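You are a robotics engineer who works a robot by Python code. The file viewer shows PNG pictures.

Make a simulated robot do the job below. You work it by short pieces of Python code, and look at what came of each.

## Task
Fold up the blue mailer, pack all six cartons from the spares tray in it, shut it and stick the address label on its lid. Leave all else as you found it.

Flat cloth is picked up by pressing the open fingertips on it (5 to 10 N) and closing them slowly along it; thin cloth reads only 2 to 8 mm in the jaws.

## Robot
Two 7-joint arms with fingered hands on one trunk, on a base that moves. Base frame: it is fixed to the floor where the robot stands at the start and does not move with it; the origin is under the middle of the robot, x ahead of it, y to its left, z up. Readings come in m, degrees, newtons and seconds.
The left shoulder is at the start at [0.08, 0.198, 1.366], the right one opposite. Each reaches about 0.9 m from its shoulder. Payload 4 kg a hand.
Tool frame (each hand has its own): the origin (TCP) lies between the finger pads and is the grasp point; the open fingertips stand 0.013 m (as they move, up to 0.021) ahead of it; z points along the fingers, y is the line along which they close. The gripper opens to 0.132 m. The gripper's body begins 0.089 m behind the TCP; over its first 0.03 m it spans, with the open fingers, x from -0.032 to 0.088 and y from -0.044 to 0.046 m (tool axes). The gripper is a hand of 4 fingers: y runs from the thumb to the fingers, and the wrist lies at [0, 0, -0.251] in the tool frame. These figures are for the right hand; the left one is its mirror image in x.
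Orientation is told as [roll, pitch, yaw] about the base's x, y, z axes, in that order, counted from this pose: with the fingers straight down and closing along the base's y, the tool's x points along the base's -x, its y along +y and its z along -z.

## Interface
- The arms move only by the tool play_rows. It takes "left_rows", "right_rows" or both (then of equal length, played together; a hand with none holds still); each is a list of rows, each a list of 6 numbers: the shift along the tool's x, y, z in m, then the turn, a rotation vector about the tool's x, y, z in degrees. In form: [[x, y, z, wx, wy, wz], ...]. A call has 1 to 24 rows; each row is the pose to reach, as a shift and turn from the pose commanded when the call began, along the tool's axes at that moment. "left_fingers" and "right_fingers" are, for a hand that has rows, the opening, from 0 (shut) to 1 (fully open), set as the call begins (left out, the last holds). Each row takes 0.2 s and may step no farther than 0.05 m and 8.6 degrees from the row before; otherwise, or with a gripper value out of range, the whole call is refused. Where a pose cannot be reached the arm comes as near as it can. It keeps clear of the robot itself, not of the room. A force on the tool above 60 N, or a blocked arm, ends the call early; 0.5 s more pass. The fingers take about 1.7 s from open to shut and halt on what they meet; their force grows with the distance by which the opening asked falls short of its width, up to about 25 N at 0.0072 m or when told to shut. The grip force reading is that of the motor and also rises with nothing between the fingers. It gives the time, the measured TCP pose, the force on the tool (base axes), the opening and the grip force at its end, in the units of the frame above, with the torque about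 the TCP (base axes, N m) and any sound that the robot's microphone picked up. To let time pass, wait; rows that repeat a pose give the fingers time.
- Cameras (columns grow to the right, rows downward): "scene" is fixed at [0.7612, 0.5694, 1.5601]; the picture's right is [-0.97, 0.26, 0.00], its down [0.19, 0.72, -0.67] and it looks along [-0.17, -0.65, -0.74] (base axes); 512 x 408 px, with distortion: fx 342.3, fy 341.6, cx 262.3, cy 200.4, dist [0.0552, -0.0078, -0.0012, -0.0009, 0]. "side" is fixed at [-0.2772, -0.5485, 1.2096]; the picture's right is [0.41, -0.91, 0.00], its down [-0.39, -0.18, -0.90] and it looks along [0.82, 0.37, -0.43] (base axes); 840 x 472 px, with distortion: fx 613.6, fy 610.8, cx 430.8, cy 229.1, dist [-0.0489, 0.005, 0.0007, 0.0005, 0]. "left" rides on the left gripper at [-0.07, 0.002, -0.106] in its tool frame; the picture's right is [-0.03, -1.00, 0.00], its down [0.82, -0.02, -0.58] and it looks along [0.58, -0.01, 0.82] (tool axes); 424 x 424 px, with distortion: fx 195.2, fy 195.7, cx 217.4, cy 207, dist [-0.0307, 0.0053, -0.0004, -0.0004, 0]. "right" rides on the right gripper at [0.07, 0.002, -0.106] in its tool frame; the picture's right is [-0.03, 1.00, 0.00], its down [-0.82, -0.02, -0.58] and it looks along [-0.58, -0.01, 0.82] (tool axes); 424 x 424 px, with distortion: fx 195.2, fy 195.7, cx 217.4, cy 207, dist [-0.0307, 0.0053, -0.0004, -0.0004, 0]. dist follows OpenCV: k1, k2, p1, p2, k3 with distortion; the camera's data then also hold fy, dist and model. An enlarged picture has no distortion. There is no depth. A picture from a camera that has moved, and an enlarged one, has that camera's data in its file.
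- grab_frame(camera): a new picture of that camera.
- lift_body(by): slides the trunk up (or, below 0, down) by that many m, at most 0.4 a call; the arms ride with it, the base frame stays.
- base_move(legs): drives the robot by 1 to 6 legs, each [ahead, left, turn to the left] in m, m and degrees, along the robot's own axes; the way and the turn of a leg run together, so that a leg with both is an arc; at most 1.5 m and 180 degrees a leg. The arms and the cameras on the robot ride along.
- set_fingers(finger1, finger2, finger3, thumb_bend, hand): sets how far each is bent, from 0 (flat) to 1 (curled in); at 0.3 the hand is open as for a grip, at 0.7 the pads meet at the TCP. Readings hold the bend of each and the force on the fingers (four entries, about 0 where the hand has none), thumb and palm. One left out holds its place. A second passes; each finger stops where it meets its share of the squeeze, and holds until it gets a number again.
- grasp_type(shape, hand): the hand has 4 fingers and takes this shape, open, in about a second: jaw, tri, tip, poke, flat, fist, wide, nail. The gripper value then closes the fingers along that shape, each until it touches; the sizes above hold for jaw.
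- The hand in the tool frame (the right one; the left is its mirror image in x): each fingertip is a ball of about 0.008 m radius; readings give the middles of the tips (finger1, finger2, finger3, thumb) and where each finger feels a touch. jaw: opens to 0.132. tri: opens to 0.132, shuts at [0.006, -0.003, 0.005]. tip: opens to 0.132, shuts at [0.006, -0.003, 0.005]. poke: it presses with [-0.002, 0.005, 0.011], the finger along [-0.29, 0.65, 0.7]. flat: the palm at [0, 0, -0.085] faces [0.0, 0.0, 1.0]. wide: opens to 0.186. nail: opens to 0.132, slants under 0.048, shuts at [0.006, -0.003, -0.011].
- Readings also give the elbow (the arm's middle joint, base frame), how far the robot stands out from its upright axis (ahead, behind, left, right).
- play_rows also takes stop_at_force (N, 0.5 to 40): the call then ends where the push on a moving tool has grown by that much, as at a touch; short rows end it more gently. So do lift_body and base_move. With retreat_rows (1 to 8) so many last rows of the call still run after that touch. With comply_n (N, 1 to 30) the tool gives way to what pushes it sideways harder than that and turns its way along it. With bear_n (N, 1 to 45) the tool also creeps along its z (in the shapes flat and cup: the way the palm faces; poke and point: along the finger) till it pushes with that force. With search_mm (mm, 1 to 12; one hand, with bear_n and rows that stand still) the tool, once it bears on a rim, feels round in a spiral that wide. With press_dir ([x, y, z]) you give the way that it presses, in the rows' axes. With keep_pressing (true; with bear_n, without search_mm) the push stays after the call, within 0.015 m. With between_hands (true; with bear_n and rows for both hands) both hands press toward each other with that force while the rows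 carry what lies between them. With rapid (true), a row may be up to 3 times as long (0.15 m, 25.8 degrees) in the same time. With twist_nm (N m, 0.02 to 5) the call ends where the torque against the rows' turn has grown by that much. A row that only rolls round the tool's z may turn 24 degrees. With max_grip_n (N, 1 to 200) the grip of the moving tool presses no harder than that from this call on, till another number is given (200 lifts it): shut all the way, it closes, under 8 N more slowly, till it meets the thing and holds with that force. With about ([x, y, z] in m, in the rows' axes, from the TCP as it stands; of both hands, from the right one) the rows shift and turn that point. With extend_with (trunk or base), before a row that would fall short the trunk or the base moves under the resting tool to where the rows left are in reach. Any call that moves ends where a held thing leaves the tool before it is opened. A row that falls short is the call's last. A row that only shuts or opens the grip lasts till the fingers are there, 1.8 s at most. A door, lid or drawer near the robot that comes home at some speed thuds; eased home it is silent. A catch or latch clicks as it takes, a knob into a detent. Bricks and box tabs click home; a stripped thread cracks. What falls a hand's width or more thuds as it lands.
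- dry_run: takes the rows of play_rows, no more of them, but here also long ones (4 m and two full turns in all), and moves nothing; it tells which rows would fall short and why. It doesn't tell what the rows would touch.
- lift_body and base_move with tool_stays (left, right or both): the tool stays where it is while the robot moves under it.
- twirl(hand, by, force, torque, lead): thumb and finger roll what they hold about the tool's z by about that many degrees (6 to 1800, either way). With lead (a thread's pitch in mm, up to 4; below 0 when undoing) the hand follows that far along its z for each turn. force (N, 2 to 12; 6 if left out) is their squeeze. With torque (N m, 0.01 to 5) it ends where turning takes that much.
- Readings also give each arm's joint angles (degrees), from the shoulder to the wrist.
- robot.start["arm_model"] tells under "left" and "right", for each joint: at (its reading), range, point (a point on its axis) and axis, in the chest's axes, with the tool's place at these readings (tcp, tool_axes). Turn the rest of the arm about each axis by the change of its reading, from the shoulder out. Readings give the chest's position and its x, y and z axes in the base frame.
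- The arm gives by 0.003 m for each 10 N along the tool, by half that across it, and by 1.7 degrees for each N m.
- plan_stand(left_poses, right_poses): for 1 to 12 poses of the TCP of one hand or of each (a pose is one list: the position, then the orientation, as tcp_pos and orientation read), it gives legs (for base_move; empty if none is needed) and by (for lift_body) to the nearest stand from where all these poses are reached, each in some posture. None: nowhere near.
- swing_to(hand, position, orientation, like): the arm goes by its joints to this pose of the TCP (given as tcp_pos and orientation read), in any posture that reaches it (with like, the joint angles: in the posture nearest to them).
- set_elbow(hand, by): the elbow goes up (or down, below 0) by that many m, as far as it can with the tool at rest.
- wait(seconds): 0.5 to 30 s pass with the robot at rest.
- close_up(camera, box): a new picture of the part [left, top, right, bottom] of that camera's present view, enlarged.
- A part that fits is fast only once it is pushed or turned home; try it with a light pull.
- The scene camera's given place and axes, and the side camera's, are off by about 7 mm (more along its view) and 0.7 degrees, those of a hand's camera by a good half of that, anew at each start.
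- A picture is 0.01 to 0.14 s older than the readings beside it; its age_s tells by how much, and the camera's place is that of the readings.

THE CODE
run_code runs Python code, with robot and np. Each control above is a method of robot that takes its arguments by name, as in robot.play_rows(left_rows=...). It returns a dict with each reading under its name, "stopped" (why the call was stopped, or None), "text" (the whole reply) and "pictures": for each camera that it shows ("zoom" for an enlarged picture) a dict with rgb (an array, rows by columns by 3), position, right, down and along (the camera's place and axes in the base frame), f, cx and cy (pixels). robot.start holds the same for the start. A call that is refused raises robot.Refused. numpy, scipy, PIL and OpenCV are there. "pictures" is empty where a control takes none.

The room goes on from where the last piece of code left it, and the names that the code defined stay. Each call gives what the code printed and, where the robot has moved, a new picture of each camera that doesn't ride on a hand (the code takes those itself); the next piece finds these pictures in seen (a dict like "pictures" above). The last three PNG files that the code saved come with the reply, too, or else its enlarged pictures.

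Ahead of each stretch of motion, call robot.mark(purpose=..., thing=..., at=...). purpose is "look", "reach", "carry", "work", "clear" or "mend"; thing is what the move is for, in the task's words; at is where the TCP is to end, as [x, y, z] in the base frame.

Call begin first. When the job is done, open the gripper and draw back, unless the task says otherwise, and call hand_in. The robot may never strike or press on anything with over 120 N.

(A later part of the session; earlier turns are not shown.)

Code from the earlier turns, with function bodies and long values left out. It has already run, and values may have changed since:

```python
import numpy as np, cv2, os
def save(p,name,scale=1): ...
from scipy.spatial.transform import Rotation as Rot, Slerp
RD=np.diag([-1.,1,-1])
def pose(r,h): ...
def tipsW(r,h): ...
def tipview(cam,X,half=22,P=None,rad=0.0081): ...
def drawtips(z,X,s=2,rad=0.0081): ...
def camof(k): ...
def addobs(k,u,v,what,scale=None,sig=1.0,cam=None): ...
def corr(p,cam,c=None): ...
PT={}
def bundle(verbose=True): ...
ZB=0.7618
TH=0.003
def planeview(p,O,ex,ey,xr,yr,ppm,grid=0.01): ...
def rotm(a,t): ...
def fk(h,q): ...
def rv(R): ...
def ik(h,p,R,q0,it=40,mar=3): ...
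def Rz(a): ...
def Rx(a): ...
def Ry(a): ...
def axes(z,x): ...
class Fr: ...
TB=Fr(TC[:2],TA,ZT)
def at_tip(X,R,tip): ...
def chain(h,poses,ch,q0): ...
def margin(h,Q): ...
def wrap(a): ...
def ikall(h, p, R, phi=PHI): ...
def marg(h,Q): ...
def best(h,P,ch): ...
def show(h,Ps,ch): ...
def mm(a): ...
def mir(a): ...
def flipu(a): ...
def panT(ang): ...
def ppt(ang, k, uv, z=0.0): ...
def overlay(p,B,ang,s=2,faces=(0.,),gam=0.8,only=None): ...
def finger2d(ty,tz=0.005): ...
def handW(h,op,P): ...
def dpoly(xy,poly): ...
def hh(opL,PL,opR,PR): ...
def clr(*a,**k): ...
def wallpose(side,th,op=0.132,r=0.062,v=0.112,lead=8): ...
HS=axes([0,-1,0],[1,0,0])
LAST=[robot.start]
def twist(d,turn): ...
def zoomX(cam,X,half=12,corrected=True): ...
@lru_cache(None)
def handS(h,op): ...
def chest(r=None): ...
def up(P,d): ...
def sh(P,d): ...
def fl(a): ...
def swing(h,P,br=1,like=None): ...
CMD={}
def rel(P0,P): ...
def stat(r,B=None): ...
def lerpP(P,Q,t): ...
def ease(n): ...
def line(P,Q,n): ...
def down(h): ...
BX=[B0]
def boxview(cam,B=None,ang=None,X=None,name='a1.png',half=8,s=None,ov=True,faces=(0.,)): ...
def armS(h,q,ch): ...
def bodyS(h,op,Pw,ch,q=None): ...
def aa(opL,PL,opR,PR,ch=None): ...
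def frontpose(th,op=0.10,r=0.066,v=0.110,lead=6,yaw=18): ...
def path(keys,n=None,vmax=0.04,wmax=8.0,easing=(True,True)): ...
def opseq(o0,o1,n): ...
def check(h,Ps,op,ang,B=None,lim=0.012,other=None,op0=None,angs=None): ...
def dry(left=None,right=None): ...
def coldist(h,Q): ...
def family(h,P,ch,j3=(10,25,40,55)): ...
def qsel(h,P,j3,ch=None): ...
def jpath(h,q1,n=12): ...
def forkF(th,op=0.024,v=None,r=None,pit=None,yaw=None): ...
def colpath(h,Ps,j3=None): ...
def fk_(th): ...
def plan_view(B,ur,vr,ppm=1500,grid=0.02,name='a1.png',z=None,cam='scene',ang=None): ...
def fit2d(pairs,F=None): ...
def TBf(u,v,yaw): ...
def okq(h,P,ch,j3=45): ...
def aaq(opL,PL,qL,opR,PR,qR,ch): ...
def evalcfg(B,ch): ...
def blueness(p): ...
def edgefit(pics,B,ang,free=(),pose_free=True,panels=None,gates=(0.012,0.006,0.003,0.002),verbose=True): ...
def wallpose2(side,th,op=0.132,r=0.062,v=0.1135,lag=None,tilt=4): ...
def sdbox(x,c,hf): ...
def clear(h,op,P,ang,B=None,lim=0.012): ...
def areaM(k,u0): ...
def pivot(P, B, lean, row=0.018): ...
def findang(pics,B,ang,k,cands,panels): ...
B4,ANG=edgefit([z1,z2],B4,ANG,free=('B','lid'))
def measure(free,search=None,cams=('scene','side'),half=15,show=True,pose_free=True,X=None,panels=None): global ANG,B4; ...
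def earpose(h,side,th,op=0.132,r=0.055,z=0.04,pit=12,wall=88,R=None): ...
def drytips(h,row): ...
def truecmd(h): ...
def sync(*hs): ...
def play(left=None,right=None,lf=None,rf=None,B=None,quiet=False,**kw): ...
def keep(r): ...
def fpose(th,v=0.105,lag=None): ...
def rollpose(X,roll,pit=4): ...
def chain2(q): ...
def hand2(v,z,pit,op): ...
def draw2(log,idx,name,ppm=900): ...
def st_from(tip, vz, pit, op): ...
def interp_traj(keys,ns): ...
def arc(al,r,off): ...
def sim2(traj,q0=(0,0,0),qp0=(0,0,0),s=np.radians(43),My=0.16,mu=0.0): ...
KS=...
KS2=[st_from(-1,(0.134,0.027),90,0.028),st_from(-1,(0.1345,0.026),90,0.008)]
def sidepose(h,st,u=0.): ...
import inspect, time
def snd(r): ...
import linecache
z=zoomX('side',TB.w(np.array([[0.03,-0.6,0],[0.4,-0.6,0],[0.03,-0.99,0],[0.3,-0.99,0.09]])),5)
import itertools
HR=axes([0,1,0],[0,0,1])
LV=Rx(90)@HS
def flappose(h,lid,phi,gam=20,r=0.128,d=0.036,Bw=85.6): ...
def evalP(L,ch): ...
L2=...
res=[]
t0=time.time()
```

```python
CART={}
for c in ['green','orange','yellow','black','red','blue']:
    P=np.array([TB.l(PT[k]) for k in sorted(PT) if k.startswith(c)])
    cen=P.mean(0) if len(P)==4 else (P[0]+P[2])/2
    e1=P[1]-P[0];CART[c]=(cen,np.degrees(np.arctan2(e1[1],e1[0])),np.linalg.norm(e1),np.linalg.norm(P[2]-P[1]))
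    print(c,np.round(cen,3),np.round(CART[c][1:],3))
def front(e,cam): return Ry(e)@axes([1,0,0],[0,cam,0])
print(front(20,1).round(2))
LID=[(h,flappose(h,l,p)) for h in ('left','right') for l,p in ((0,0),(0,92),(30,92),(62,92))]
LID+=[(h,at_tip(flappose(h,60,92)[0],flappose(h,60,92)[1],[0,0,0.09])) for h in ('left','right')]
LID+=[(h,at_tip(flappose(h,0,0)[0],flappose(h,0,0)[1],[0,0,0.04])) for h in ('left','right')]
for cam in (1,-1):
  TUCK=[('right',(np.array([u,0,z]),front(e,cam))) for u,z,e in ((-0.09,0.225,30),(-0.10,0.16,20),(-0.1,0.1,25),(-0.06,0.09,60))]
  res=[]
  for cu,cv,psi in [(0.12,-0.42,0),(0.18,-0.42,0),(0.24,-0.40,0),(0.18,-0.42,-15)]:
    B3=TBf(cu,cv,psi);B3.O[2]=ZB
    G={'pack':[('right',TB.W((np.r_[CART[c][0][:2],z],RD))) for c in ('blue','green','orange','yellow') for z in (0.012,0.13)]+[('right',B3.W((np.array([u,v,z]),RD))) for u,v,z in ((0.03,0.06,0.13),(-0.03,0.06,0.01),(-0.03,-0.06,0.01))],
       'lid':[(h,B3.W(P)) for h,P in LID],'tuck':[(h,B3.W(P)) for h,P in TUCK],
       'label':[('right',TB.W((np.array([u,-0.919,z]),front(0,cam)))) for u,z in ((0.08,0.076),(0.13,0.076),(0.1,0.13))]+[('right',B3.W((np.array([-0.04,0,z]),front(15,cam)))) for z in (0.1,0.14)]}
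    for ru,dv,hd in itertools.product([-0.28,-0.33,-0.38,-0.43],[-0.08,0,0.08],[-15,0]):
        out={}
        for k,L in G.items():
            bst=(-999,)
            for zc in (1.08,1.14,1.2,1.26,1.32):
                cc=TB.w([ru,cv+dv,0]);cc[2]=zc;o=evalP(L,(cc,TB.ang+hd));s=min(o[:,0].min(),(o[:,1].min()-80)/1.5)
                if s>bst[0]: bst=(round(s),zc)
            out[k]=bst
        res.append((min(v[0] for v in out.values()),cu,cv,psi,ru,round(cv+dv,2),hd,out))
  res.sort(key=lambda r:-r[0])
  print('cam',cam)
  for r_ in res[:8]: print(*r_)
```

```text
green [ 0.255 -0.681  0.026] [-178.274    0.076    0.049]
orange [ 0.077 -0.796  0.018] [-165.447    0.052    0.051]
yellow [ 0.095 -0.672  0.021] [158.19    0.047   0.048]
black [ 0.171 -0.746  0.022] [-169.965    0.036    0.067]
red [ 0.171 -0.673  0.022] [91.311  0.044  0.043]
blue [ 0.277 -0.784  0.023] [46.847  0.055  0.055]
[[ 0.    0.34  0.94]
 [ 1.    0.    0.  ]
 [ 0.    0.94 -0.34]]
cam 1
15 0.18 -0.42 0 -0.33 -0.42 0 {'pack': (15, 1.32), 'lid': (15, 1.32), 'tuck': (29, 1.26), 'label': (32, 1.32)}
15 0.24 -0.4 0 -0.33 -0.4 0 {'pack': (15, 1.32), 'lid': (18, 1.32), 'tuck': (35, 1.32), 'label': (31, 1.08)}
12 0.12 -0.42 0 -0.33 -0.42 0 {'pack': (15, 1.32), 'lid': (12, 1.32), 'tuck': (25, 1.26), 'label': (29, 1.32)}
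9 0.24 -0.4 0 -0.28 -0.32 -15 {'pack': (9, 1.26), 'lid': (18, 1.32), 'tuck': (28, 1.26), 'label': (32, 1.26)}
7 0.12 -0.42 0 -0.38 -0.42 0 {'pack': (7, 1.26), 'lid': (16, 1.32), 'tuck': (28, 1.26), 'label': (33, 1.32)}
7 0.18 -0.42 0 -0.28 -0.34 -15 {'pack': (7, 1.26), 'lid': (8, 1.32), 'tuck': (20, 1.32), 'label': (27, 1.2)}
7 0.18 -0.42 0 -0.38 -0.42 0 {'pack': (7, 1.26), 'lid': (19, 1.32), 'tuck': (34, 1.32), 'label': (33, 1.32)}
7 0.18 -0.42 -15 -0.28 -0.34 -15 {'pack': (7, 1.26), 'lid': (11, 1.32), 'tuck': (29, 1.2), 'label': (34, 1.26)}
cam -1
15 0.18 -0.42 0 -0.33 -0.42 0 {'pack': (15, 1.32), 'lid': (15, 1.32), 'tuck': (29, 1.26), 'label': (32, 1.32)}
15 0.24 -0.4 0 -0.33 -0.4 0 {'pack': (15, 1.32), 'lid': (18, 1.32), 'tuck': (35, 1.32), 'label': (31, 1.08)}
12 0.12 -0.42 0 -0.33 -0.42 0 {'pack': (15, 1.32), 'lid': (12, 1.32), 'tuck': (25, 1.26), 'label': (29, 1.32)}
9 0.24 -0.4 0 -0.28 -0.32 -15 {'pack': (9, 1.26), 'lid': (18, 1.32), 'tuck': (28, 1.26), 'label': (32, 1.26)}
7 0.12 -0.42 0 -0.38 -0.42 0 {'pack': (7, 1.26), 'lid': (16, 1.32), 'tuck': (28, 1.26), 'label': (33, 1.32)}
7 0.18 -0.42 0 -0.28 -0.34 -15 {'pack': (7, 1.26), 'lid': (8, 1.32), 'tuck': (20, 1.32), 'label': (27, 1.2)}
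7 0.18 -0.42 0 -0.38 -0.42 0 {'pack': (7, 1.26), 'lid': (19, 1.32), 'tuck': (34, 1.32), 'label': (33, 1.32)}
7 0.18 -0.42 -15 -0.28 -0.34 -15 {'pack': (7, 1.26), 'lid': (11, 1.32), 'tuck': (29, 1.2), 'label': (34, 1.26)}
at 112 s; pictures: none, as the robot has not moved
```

```python
B=BX[0];cr=B.L(CMD['right'])
pR=path([CMD['right'],B.W((np.array([-0.002,-0.055,0.06]),cr[1])),B.W((np.array([-0.02,-0.09,0.112]),cr[1]))],vmax=0.035)
check('right',pR[1:],0.132,ANG,B,0.03,(0.02,CMD['left']));print(colpath('right',pR))
# the drive, simulated
c,a=chest();st1=Fr(c[:2],a);st2=TBf(-0.54,-0.24,-10)
d=st1.l(st2.O)[:2];turn=st2.ang-a;leg=twist(d,turn);print(leg)
for t in np.linspace(0,1,7):
    th=np.radians(turn*t);V=np.array([[np.sin(th),-(1-np.cos(th))],[1-np.cos(th),np.sin(th)]])/np.radians(turn)
    o=st1.w(np.r_[V@np.array(leg[:2]),0]);S=Fr(o[:2],a+turn*t);ch=(np.r_[o[:2],c[2]],a+turn*t)
    PR=S.W(st1.L(pR[-1]))
    print(round(t,2),TB.l(o)[:2].round(3),TB.l(PR[0]).round(3),family('left',CMD['left'],ch,(35,50)),aa(0.02,CMD['left'],0.132,PR,ch),clr('right',0.132,B.L(PR),ANG,B,0.04))
```

```text
right 5 rows; step [0.036 0.   ] margin 8 (4, array([  30.,   21.,   78.,   16.,   67., -156.,  -66.])) 
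   clear {'base': (22.1, 'f+1-1.3', 0), 'oR': (22.6, 'f+1-1.3', 0), 'table': (25.1, 'f+1-1.3', 0)} 
   arms (33, 'f+1+1.0', 'f-1+1.1', 0)
[194, 200, 208, 214, 221, 224]
[-0.08846344992005807, -0.4518335902935231, -12.874790706554343]
0.0 [-0.424  0.205] [ 0.12  -0.222  0.115] J3=34 J2=49 m=12 col=237 | J3=39 J2=51 m=0 col=240 (84, 'f-1+1.0', 'f-1+1.3') {}
0.17 [-0.436  0.129] [ 0.091 -0.318  0.115] J3=35 J2=33 m=15 col=223 | J3=49 J2=30 m=25 col=217 (169, 'f-1+1.0', 'f-1+1.3') {'F': (25.0, 'f+1+1.3'), 'eFR': (33.6, 'f+1+1.3')}
0.33 [-0.451  0.054] [ 0.059 -0.413  0.115] J3=42 J2=23 m=0 col=211 | J3=48 J2=21 m=7 col=206 (231, 'arm1', 'arm0') {'eFR': (35.6, 'f-1+1.3')}
0.5 [-0.469 -0.021] [ 0.023 -0.506  0.115] J3=54 J2=14 m=0 col=196 | J3=54 J2=14 m=0 col=196 (265, 'arm0', 'arm0') {}
0.67 [-0.49  -0.095] [-0.016 -0.598  0.115] J3=58 J2=10 m=0 col=191 | J3=58 J2=10 m=0 col=191 (265, 'arm0', 'arm0') {}
0.83 [-0.514 -0.168] [-0.059 -0.689  0.115] J3=56 J2=13 m=0 col=199 | J3=56 J2=13 m=0 col=199 (265, 'arm0', 'arm0') {}
1.0 [-0.54 -0.24] [-0.105 -0.777  0.115] J3=46 J2=20 m=0 col=222 | J3=49 J2=19 m=4 col=220 (265, 'arm0', 'arm0') {}
at 112 s; pictures: none, as the robot has not moved
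```

```python
pR=path([CMD['right'],B.W((np.array([0.002,-0.055,0.06]),Rx(4)@cr[1])),B.W((np.array([-0.02,-0.11,0.14]),Rx(22)@cr[1]))],vmax=0.038)
check('right',pR[1:],0.132,ANG,B,0.03,(0.02,CMD['left']));print(colpath('right',pR))
for t in np.linspace(0,1,7):
    th=np.radians(turn*t);V=np.array([[np.sin(th),-(1-np.cos(th))],[1-np.cos(th),np.sin(th)]])/np.radians(turn)
    o=st1.w(np.r_[V@np.array(leg[:2]),0]);S=Fr(o[:2],a+turn*t);ch=(np.r_[o[:2],c[2]],a+turn*t)
    PR=S.W(st1.L(pR[-1]));m,Q=best('left',CMD['left'],ch)
    print(round(t,2),m[1].round(),Q[1].round(),clr('right',0.132,B.L(PR),ANG,B,0.04))
robot.mark(purpose='clear',thing='floor of the blue mailer',at=fl(pR[-1][0]))
r=play(right=pR)
```

```text
right 6 rows; step [0.036 6.153] margin -10 (5, array([  38.,   56.,   53.,   -8.,   87., -161.,  -65.])) 
   clear {'base': (20.3, 'f+1-1.3', 0), 'oR': (20.8, 'f+1-1.3', 0), 'table': (23.3, 'f+1-1.3', 0)} 
   arms (34, 'f+1+1.0', 'f-1+1.1', 0)
[196, 205, 220, 242, 273, 299, 305]
0.0 27.0 [ -46.   50.   24.   29.   48. -131.   16.] {}
0.17 23.0 [ -38.   30.   52.   25.   51. -136.   13.] {}
0.33 22.0 [ -28.   18.   64.   28.   56. -142.   10.] {}
0.5 21.0 [ -18.   10.   74.   26.   56. -142.    2.] {}
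0.67 17.0 [  -7.    6.   78.   26.   56. -142.   -7.] {}
0.83 19.0 [   5.    8.   76.   26.   56. -142.  -16.] {}
1.0 22.0 [  15.   15.   67.   28.   56. -142.  -25.] {}
| right hand out of reach, approached as far as the arm can: row 6 (row 6: joint 4, 6 at its end (1 is at the shoulder); short by 0.019 m and 4.0 degrees)
L [  0.9 121.1  31.8] z [ 0. -0. -1.] F [-0.4  0.6 10.8] M [ 0.01 -0.03  0.04] op 0.0217 grip 12.2 ff [4.4, 4.5, 6.5, 0.1, 4.4, 0.0] q [ -46   50   28   24   44 -126   13]
R [-10.3 -91.2 120.7] z [ 0.    0.27 -0.96] F [0.1 0.4 0.3] M [-0.01 -0.02 -0.01] op 0.1316 grip 0.0 ff [0.0, 0.0, 0.0, 0.0, 0.0, 0.0] q [  35   38   64    5   86 -164  -59]
t 113.3 chest z 1.1325
at 113 s; pictures: scene, side
```

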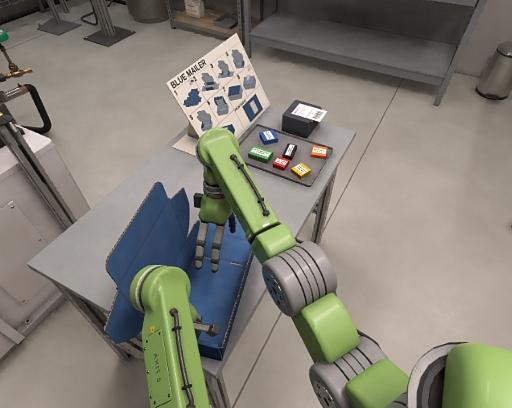

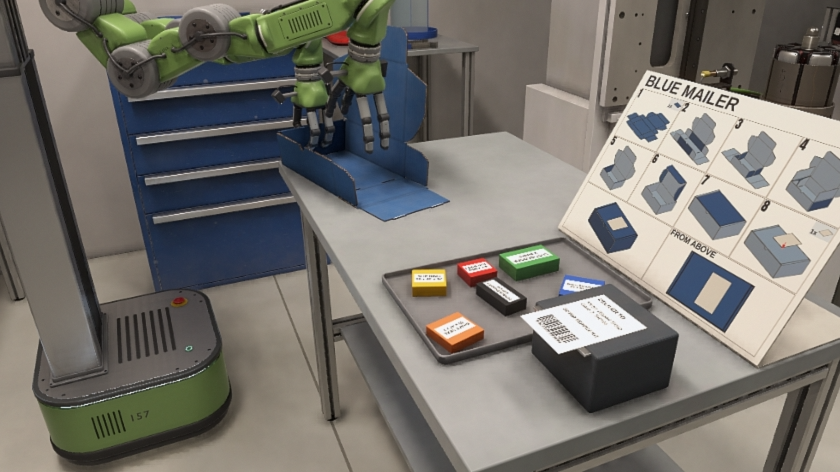

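```python
c,a=chest();st1=Fr(c[:2],a);P_=pose(LAST[0],'right');print(B.L(CMD['right'])[0],B.L(P_)[0])
rx,ry,rh=LAST[0]['robot x, y, heading'];stb=Fr(np.array([rx,ry]),rh)
d=stb.l(st2.O)[:2];turn=st2.ang-rh;leg=twist(d,turn);print(leg)
for t in np.linspace(0,1,15):
    th=np.radians(turn*t);V=np.array([[np.sin(th),-(1-np.cos(th))],[1-np.cos(th),np.sin(th)]])/np.radians(turn)
    o=stb.w(np.r_[V@np.array(leg[:2]),0]);S=Fr(o[:2],rh+turn*t)
    PR=S.W(stb.L(P_));X,r_,N=handW('right',0.132,PR);x=TB.l(X)
    print(round(t,2),TB.l(PR[0]).round(3),(x.min(0)).round(3),x.max(0).round(3),clr('right',0.132,B.L(PR),ANG,B,0.03))
```

```text
[-0.0103 -0.0917  0.1193] [-0.0103 -0.0912  0.1207]
[-0.08907825684290958, -0.4534065291384653, -13.073759465831877]
0.0 [ 0.13  -0.221  0.124] [ 0.063 -0.298  0.099] [ 0.177 -0.147  0.365] {}
0.07 [ 0.118 -0.263  0.124] [ 0.05  -0.34   0.099] [ 0.164 -0.188  0.365] {}
0.14 [ 0.105 -0.304  0.124] [ 0.037 -0.381  0.099] [ 0.151 -0.23   0.365] {}
0.21 [ 0.092 -0.345  0.124] [ 0.022 -0.423  0.099] [ 0.138 -0.271  0.365] {}
0.29 [ 0.078 -0.386  0.124] [ 0.008 -0.464  0.099] [ 0.123 -0.312  0.365] {}
0.36 [ 0.063 -0.427  0.124] [-0.008 -0.504  0.099] [ 0.108 -0.353  0.365] {}
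0.43 [ 0.048 -0.468  0.124] [-0.024 -0.545  0.099] [ 0.093 -0.393  0.365] {}
0.5 [ 0.032 -0.508  0.124] [-0.04  -0.585  0.099] [ 0.076 -0.433  0.365] {}
0.57 [ 0.015 -0.548  0.124] [-0.058 -0.625  0.099] [ 0.059 -0.474  0.365] {}
0.64 [-0.002 -0.588  0.124] [-0.076 -0.664  0.099] [ 0.041 -0.513  0.365] {}
0.71 [-0.02  -0.627  0.124] [-0.094 -0.704  0.099] [ 0.023 -0.553  0.365] {}
0.79 [-0.038 -0.666  0.124] [-0.113 -0.742  0.099] [ 0.004 -0.592  0.365] {}
0.86 [-0.057 -0.705  0.124] [-0.133 -0.781  0.099] [-0.016 -0.631  0.365] {}
0.93 [-0.077 -0.743  0.124] [-0.154 -0.819  0.099] [-0.036 -0.67   0.365] {}
1.0 [-0.098 -0.782  0.124] [-0.175 -0.857  0.099] [-0.057 -0.708  0.365] {}
at 113 s; pictures: none, as the robot has not moved
```

```python
Lrel=B.L(pose(LAST[0],'left'))
robot.mark(purpose='reach',thing='right side of the blue mailer',at=fl(st2.W(stb.L(P_))[0]))
r=keep(robot.base_move(legs=[leg],tool_stays='left'));sync();stat(r,B)
print(r['robot x, y, heading'],TB.l(np.r_[r['robot x, y, heading'][:2],0])[:2],r['robot x, y, heading'][2]-TB.ang)
zs=measure(('B','F'))
```

```text
L [  2.7 121.   29. ] z [ 0.    0.01 -1.  ] F [-1.9 -0.9  7.2] M [ 0.01 -0.05  0.03] op 0.0215 grip 11.6 ff [4.5, 4.7, 5.2, 0.0, 3.0, 0.1] q [  16   17   58   39   63 -151  -18]
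R [-374.6 -573.   119.4] z [ 0.06  0.27 -0.96] F [-0.2 -0.5  0.9] M [-0.02  0.01 -0.04] op 0.1316 grip 0.1 ff [0.0, 0.1, 0.1, 0.1, 0.0, 0.0] q [  35   40   65    2   87 -164  -58]
t 122.8 chest z 1.1174
[0.2354, 0.5208, -53.0] [-0.5436 -0.2396] -10.326240534168122
shift [0.2 0.2] yaw -0.84 {'B': (np.float64(85.6), np.float64(0.0)), 'F': (np.float64(84.3), np.float64(0.2))} | n {'F': 16, 'eBL': 0, 'eBR': 30, 'eFL': 2, 'eFR': 15, 'iL': 1, 'iR': 44, 'lid': 2, 'dL': 26, 'dR': 42, 'tuck': 75} med 0.46
at 123 s; pictures: scene, side, a1.png, a2.png
```

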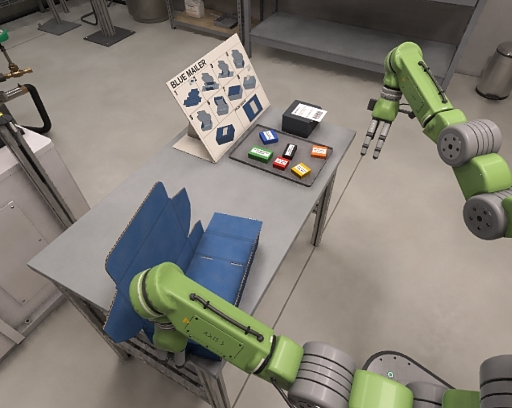

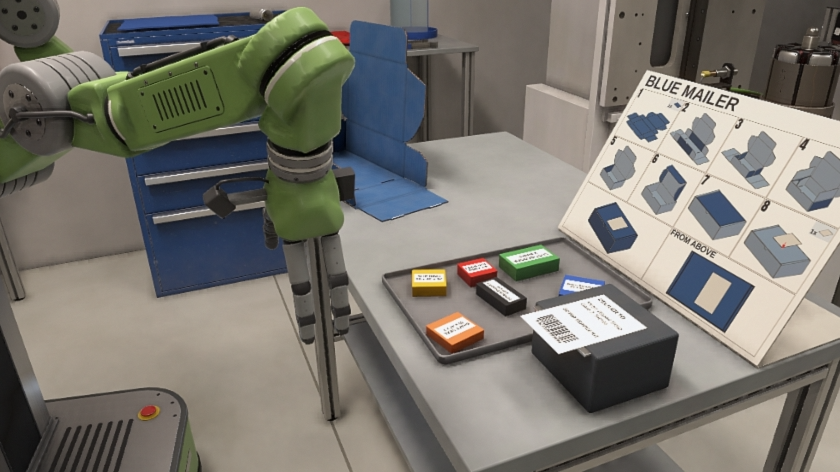

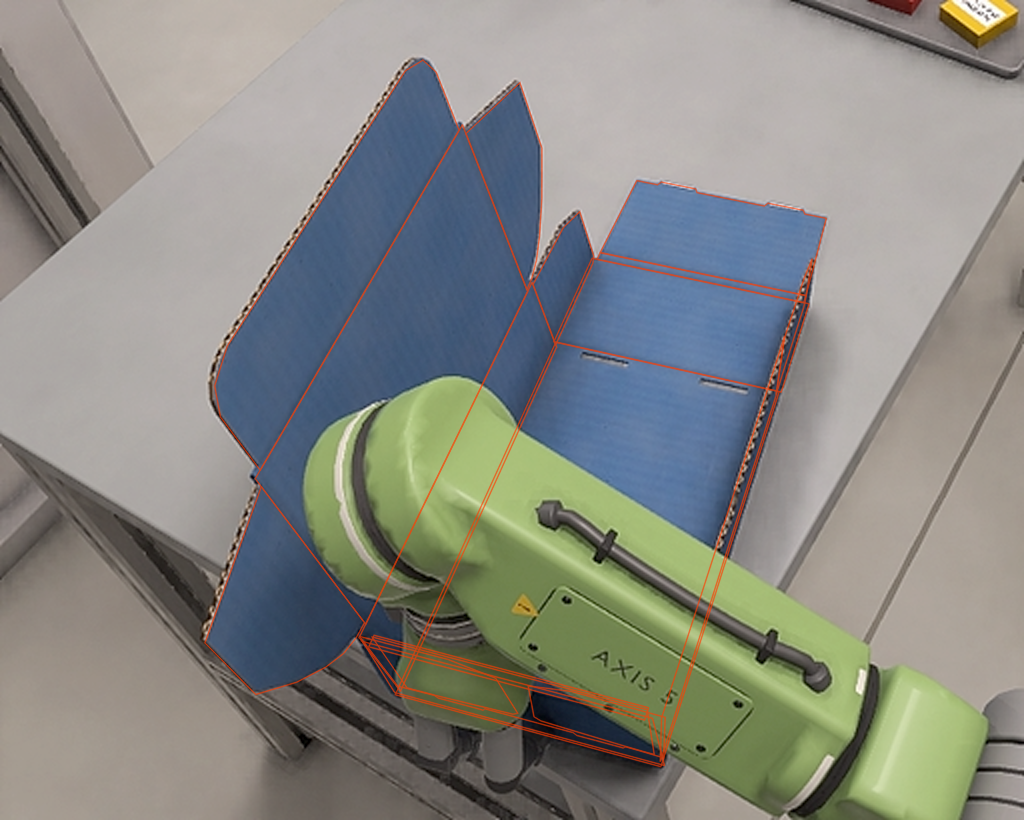

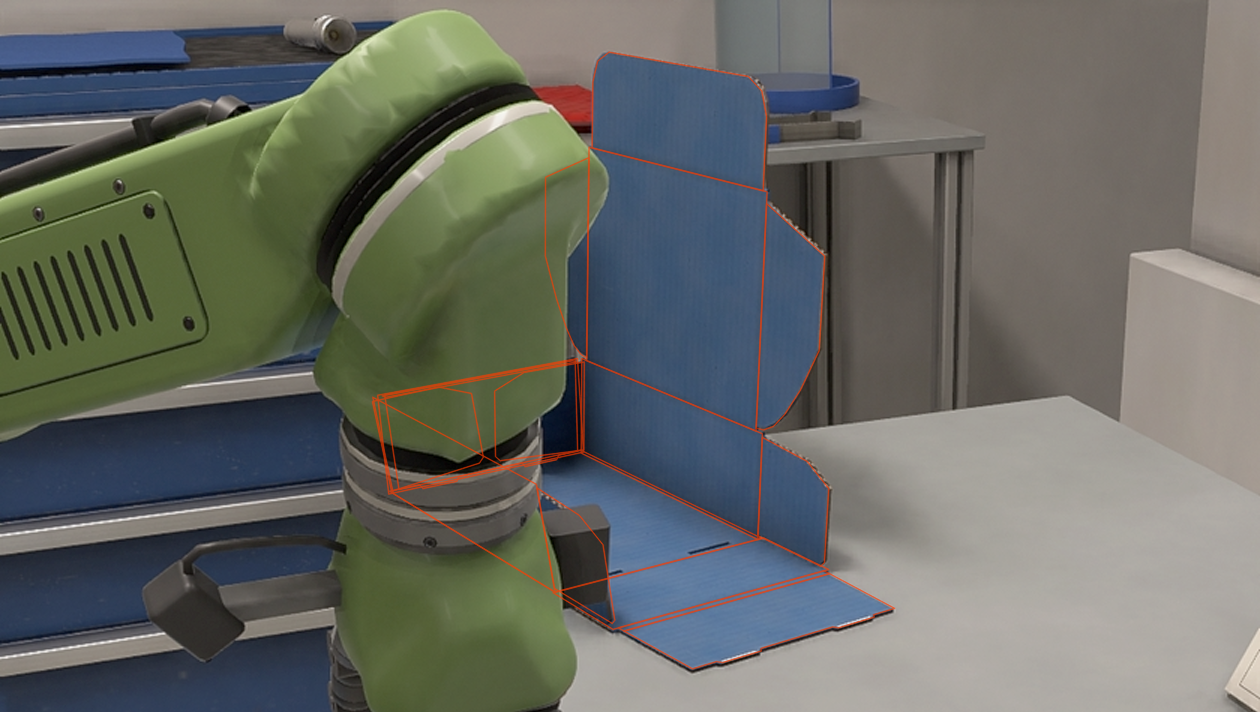

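```python
B=BX[0];B2=TBf(0.09,-0.34,-40);B2.O[2]=ZB
PRE=(np.array([0,-0.25,0.05]),Rx(-12)@HR)
robot.mark(purpose='reach',thing='right ears of the blue mailer',at=fl(B2.W(PRE)[0]))
r=keep(robot.grasp_type(shape='wide',hand='right'));sync();stat(r,B)
print(r['right_fingertips'],r['right_bend'],r['right_opening'],r['right_shape'])
```

```text
L [  0.6 121.7  28.8] z [ 0.    0.01 -1.  ] F [ 0.3 -0.3  2.6] M [0.03 0.01 0.  ] op 0.0211 grip 12.3 ff [3.6, 4.3, 4.5, 0.1, 2.9, 0.0] q [  15   17   59   38   63 -152  -17]
R [-364.4 -577.7  118.8] z [ 0.06  0.27 -0.96] F [-0.3 -0.1  0.2] M [-0.01 -0.   -0.01] op 0.1858 grip 0.0 ff [0.0, 0.1, 0.0, 0.0, 0.0, 0.0] q [  35   40   65    2   87 -164  -58]
t 123.7 chest z 1.1182
[[0.0174, 0.1022, -0.0123], [-0.0179, 0.1022, -0.012], [-0.0181, -0.1021, -0.0122], [0.0184, -0.1018, -0.0137]] [0.02, 0.03, 0.03, 0.0] 0.1858 wide
@lru_cache(None)
at 124 s; pictures: scene, side
```

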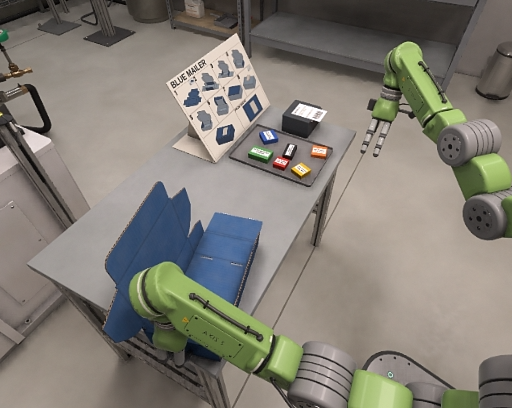

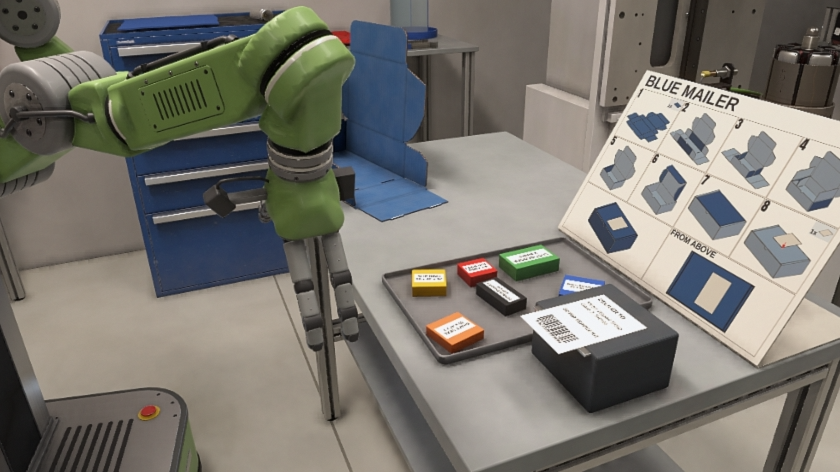

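```python
OPMAX={'left':0.132,'right':0.186}
def play(left=None,right=None,lf=None,rf=None,B=None,quiet=False,**kw):
    a={};n=max(len(left or []),len(right or []))
    for h,Ps,f in (('left',left,lf),('right',right,rf)):
        if Ps:
            Ps=list(Ps)+[Ps[-1]]*(n-len(Ps));a[h+'_rows']=[rel(CMD[h],P) for P in Ps]
            if f is not None: a[h+'_fingers']=float(np.clip(f/OPMAX[h],0,1))
    r=keep(robot.play_rows(**a,**kw));sync()
    if not quiet: stat(r,B or BX[0])
    return r
_f2=finger2d
def finger2d(ty,tz=None): return _f2(ty,float(np.interp(ty,[0.074,0.09,0.102],[0.005,-0.003,-0.0125])) if tz is None else tz)
def Blerp(A,C,t):
    F=Fr((A.O+(C.O-A.O)*t)[:2],A.ang+(C.ang-A.ang)*t);F.O[2]=ZB;return F
Lg=up(B.L(CMD['left']),0.0015)
n=18;ts=ease(n);Bs=[Blerp(B,B2,t) for t in ts];pL=[b.W(Lg) for b in Bs]
PRE=(np.array([0,-0.245,0.05]),Rx(-16)@HR)
cr=B2.L(CMD['right']);print(cr[0],cr[1].round(2))
mid=lerpP(cr,PRE,0.55);mid=(np.array([0.03,-0.36,0.115]),mid[1])
pR=path([CMD['right'],B2.W(mid),B2.W(PRE)],n)
check('left',pL,0.02,ANG,B,-1,(0.186,pR));print(colpath('left',pL))
check('right',pR,0.186,ANG,B2,0.03);print(colpath('right',pR))
print([qsel('right',P,45).round().tolist() for P in pR[::3]+pR[-1:]])
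print([qsel('left',P,45).round().tolist() for P in pL[::4]+pL[-1:]])
print([clr('right',0.186,b.L(P),ANG,b,0.025) for b,P in zip(Bs,pR)][-6:])
print([qsel('right',B2.W(sidepose('right',k)),45).round().tolist() for k in KS[::4]])
dry(pL,pR)
```

```text
[ 0.1365 -0.4582  0.1193] [[-0.74 -0.65 -0.18]
 [-0.67  0.71  0.21]
 [-0.01  0.27 -0.96]]
left 18 rows; step [0.019 3.881] margin 22 (0, array([  15.,   16.,   68.,   27.,   55., -142.,  -26.])) 
   clear {} 
   arms (259, 'arm0', 'arm0', 16)
[213, 215, 217, 220, 224, 228, 232, 238, 245, 253, 261, 268, 275, 281, 286, 291, 296, 299]
right 18 rows; step [0.021 8.281] margin -34 (8, array([  38.,   33.,   85.,  -32.,  117., -164.,    2.])) 
   clear {} 
   arms (999,)
[311, 310, 265, 309, 310, 311, 237, 226, 215, 314, 315, 174, 150, 143, 127, 113, 104, 98]
[[35.0, 84.0, 45.0, -53.0, 46.0, -108.0, -102.0], [36.0, 36.0, 45.0, 35.0, -152.0, nan, 80.0], [37.0, 29.0, 45.0, 41.0, -132.0, nan, 114.0], [39.0, 80.0, 45.0, -70.0, 81.0, -118.0, -45.0], [39.0, -5.0, 81.0, 23.0, 141.0, -164.0, 51.0], [36.0, -9.0, 45.0, 73.0, 125.0, -133.0, 59.0], [34.0, -14.0, 44.0, 76.0, 118.0, -122.0, 57.0]]
[[15.0, 21.0, 47.0, 50.0, 74.0, -164.0, -8.0], [11.0, 25.0, 45.0, 46.0, 67.0, -157.0, -21.0], [4.0, 32.0, 45.0, 34.0, 56.0, -143.0, -40.0], [-2.0, 44.0, 45.0, 11.0, 43.0, -123.0, -62.0], [-7.0, 59.0, 31.0, 3.0, 37.0, -113.0, -74.0], [-7.0, 61.0, 28.0, 2.0, 36.0, -111.0, -75.0]]
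[{}, {}, {}, {}, {}, {}]
[[44.0, -7.0, 46.0, 32.0, 132.0, -129.0, -63.0], [31.0, -15.0, 45.0, 62.0, 124.0, -112.0, -51.0], [14.0, -8.0, 46.0, 81.0, 96.0, -109.0, -23.0], [-13.0, 22.0, 48.0, 48.0, 74.0, -164.0, 27.0]]
DRY: right hand would fall short: row 1, 2, 3, 4, 5, 6, 7, 8, 9, 10, 11, 12, 13, 14, 15, 16, 17, 18 (row 1: joint 4, 6 at its end (1 is at the shoulder); short by 0.007 m and 3.0 degrees; another posture of the arm reaches the last pose; with extend_with the robot looks for a place from which the rows are in reach)
left fingertips at the last pose, as now bent (base frame): [[0.743, 0.049, 0.791], [0.748, 0.014, 0.791], [0.769, 0.017, 0.792], [0.765, 0.053, 0.791]]
right fingertips at the last pose, as now bent (base frame): [[0.397, -0.116, 0.833], [0.387, -0.117, 0.798], [0.361, 0.085, 0.798], [0.369, 0.086, 0.833]]
at 124 s; pictures: scene, side
```

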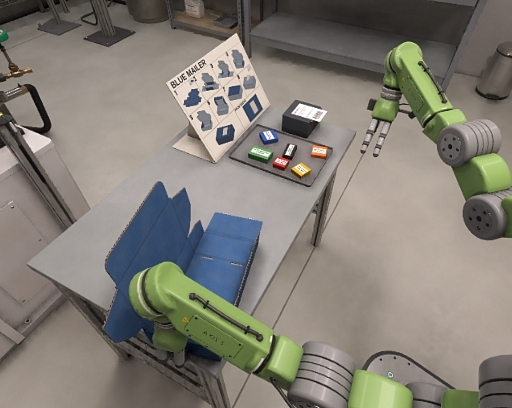

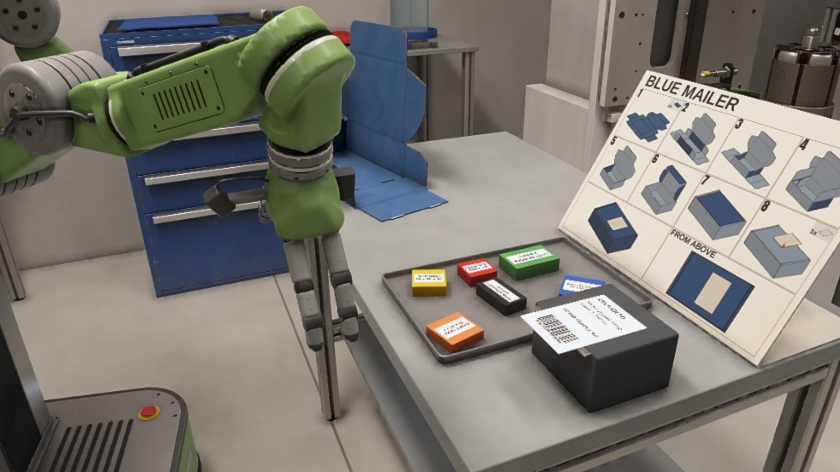

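```python
print(family('right',B2.W(PRE),chest(),(30,45,60)))
```

```text
J3=28 J2=-6 m=40 col=146 | J3=46 J2=-14 m=42 col=122 | J3=59 J2=-20 m=35 col=105
at 124 s; pictures: none, as the robot has not moved
```

```python
def jpath2(h,P1,n,j3=40,q1=None,P0=None,q0=None,bump=None):
    """joint-space way from the commanded pose to P1, ends corrected exactly"""
    c,a=chest();P0=P0 or CMD[h];q0=np.radians(LAST[0][h+'_joint angles'] if q0 is None else q0);q1=np.radians(qsel(h,P1,j3) if q1 is None else q1)
    def F(q): x,T,_,_=fk(h,q);return (c+Rz(a)@x,Rz(a)@T)
    A0,A1=F(q0),F(q1);e0=(P0[0]-A0[0],rv(P0[1]@A0[1].T));e1=(P1[0]-A1[0],rv(P1[1]@A1[1].T));D=[]
    for t in np.linspace(0,1,14):
        p,R=F(q0+(q1-q0)*t);D.append((p+e0[0]*(1-t)+e1[0]*t+(0 if bump is None else np.array(bump)*np.sin(np.pi*t)),Rot.from_rotvec(e0[1]*(1-t)+e1[1]*t).as_matrix()@R))
    return path(D,n)
pR=jpath2('right',B2.W(PRE),18,j3=35)
check('right',pR,0.186,ANG,B2,0.03);print(colpath('right',pR))
print([(B2.l(P[0])*1000).round().tolist() for P in pR[::2]])
print([clr('right',0.186,b.L(P),ANG,b,0.025) for b,P in zip(Bs,pR)][-6:])
print(np.round([TB.l(handW('right',0.186,P)[0]).max(0) for P in pR[::2]],3)[:,0])
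dry(pL,pR)
```

```text
right 18 rows; step [0.022 8.722] margin 1 (0, array([  35.,   39.,   64.,    4.,   87., -163.,  -56.])) 
   clear {'iR': (-2.5, 'f-1-1.3', 14)} 
   arms (999,)
[268, 263, 256, 248, 239, 230, 219, 208, 196, 184, 172, 159, 147, 134, 122, 111, 102, 98]
[[137.0, -451.0, 113.0], [140.0, -421.0, 88.0], [136.0, -387.0, 64.0], [127.0, -356.0, 46.0], [111.0, -326.0, 34.0], [89.0, -300.0, 28.0], [63.0, -278.0, 29.0], [33.0, -259.0, 36.0], [6.0, -247.0, 47.0]]
[{}, {}, {'iR': (13.8, 'f-1-1.3')}, {'iR': (14.3, 'f-1-1.3')}, {}, {}]
[-0.057 -0.033  0.006  0.033  0.047  0.05   0.041  0.025  0.01 ]
DRY: every row is in reach
left fingertips at the last pose, as now bent (base frame): [[0.743, 0.049, 0.791], [0.748, 0.014, 0.791], [0.769, 0.017, 0.792], [0.765, 0.053, 0.791]]
right fingertips at the last pose, as now bent (base frame): [[0.397, -0.116, 0.833], [0.387, -0.117, 0.798], [0.361, 0.085, 0.798], [0.369, 0.086, 0.833]]
at 124 s; pictures: scene, side
```

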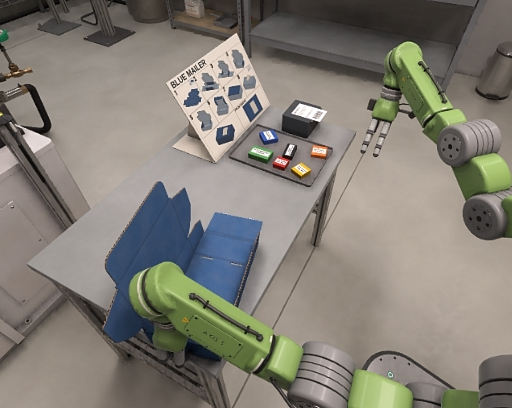

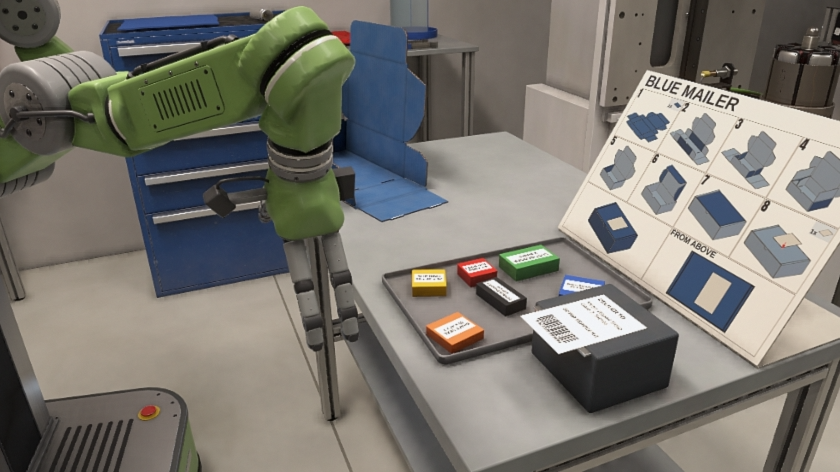

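```python
n=20;ts=ease(n);Bs=[Blerp(B,B2,t) for t in ts];pL=[b.W(Lg) for b in Bs]
pR=jpath2('right',B2.W(PRE),n,j3=35,bump=[0,0,0.035])
cl_=[clr('right',0.186,b.L(P),ANG,b,0.02) for b,P in zip(Bs,pR)];print(cl_)
def tray_clear(h,op,Ps):
    o=[]
    for P in Ps:
        X,r_,N=handW(h,op,P);x=TB.l(X)
        o.append((np.minimum(sdbox(x,[0.2,-0.738,0.0],[0.165,0.115,0.03]),sdbox(x,[0.19,-0.919,0.0],[0.075,0.06,0.08]))-r_).min())
    return np.round(min(o),3)
print('tray',tray_clear('right',0.186,pR))
t=robot.dry_run(left_rows=[rel(CMD['left'],P) for P in pL],right_rows=[rel(CMD['right'],P) for P in pR])['text'];print(t[:200])
if t.startswith('every row') and not any(cl_):
    robot.mark(purpose='carry',thing='blue mailer to the front edge of the table',at=fl(pL[-1][0]))
    r=play(pL,pR,B=B2);BX[0]=B2
    zs=measure(('B','F'))
```

```text
[{}, {}, {}, {}, {}, {}, {}, {}, {}, {}, {}, {}, {}, {}, {}, {}, {'iR': (14.5, 'f-1-1.3')}, {}, {}, {}]
tray 0.024
every row is in reach
left fingertips at the last pose, as now bent (base frame): [[0.743, 0.049, 0.791], [0.748, 0.014, 0.791], [0.769, 0.017, 0.792], [0.765, 0.053, 0.791]]
right fingertips at the l
at 124 s; pictures: scene, side
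```

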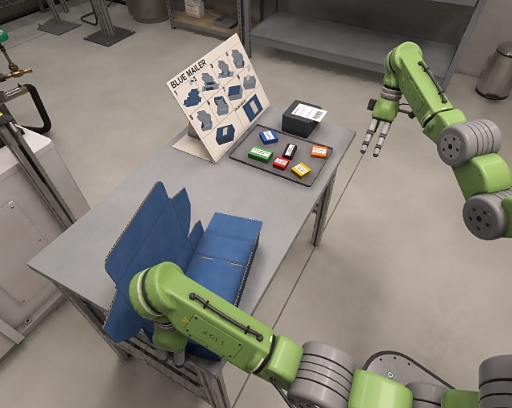

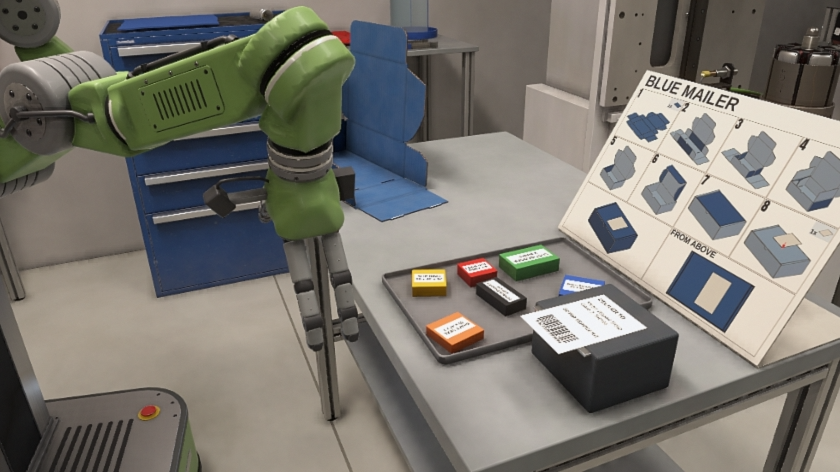

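```python
robot.mark(purpose='carry',thing='blue mailer to the front edge of the table',at=fl(pL[-1][0]))
r=play(pL,pR,B=B2);BX[0]=B2
zs=measure(('B','F'))
print(TB.l(BX[0].O),BX[0].ang-TB.ang)
p=robot.grab_frame(camera='right')['pictures']['right'];save(overlay(corr(p,'right'),BX[0],ANG,2),'r.png')
```

```text
L [  0.5 123.9  30.4] z [ 0.    0.01 -1.  ] F [ 0.4 -0.5 -0.4] M [-0.01  0.01  0.05] op 0.0203 grip 11.9 ff [3.7, 4.0, 5.1, 0.0, 2.7, 0.0] q [  -7   59   24   19   44 -127  -67]
R [  -0.6 -245.5   50.7] z [-0.    0.96 -0.27] F [-0.3  0.  -0.6] M [-0.01 -0.04 -0.03] op 0.186 grip 0.0 ff [0.1, 0.2, 0.1, 0.0, 0.1, 0.0] q [  34  -33   95   31  113 -116   40]
t 129.1 chest z 1.0929
shift [-0.6  1.9] yaw -0.02 {'B': (np.float64(85.4), np.float64(0.1)), 'F': (np.float64(84.5), np.float64(0.2))} | n {'F': 41, 'eBL': 0, 'eBR': 26, 'eFL': 1, 'eFR': 21, 'iL': 1, 'iR': 39, 'lid': 2, 'dL': 13, 'dR': 34, 'tuck': 57} med 0.61
[ 0.0907 -0.3382  0.003 ] -40.01614931639112
at 129 s; pictures: scene, side, a1.png, a2.png, r.png
```

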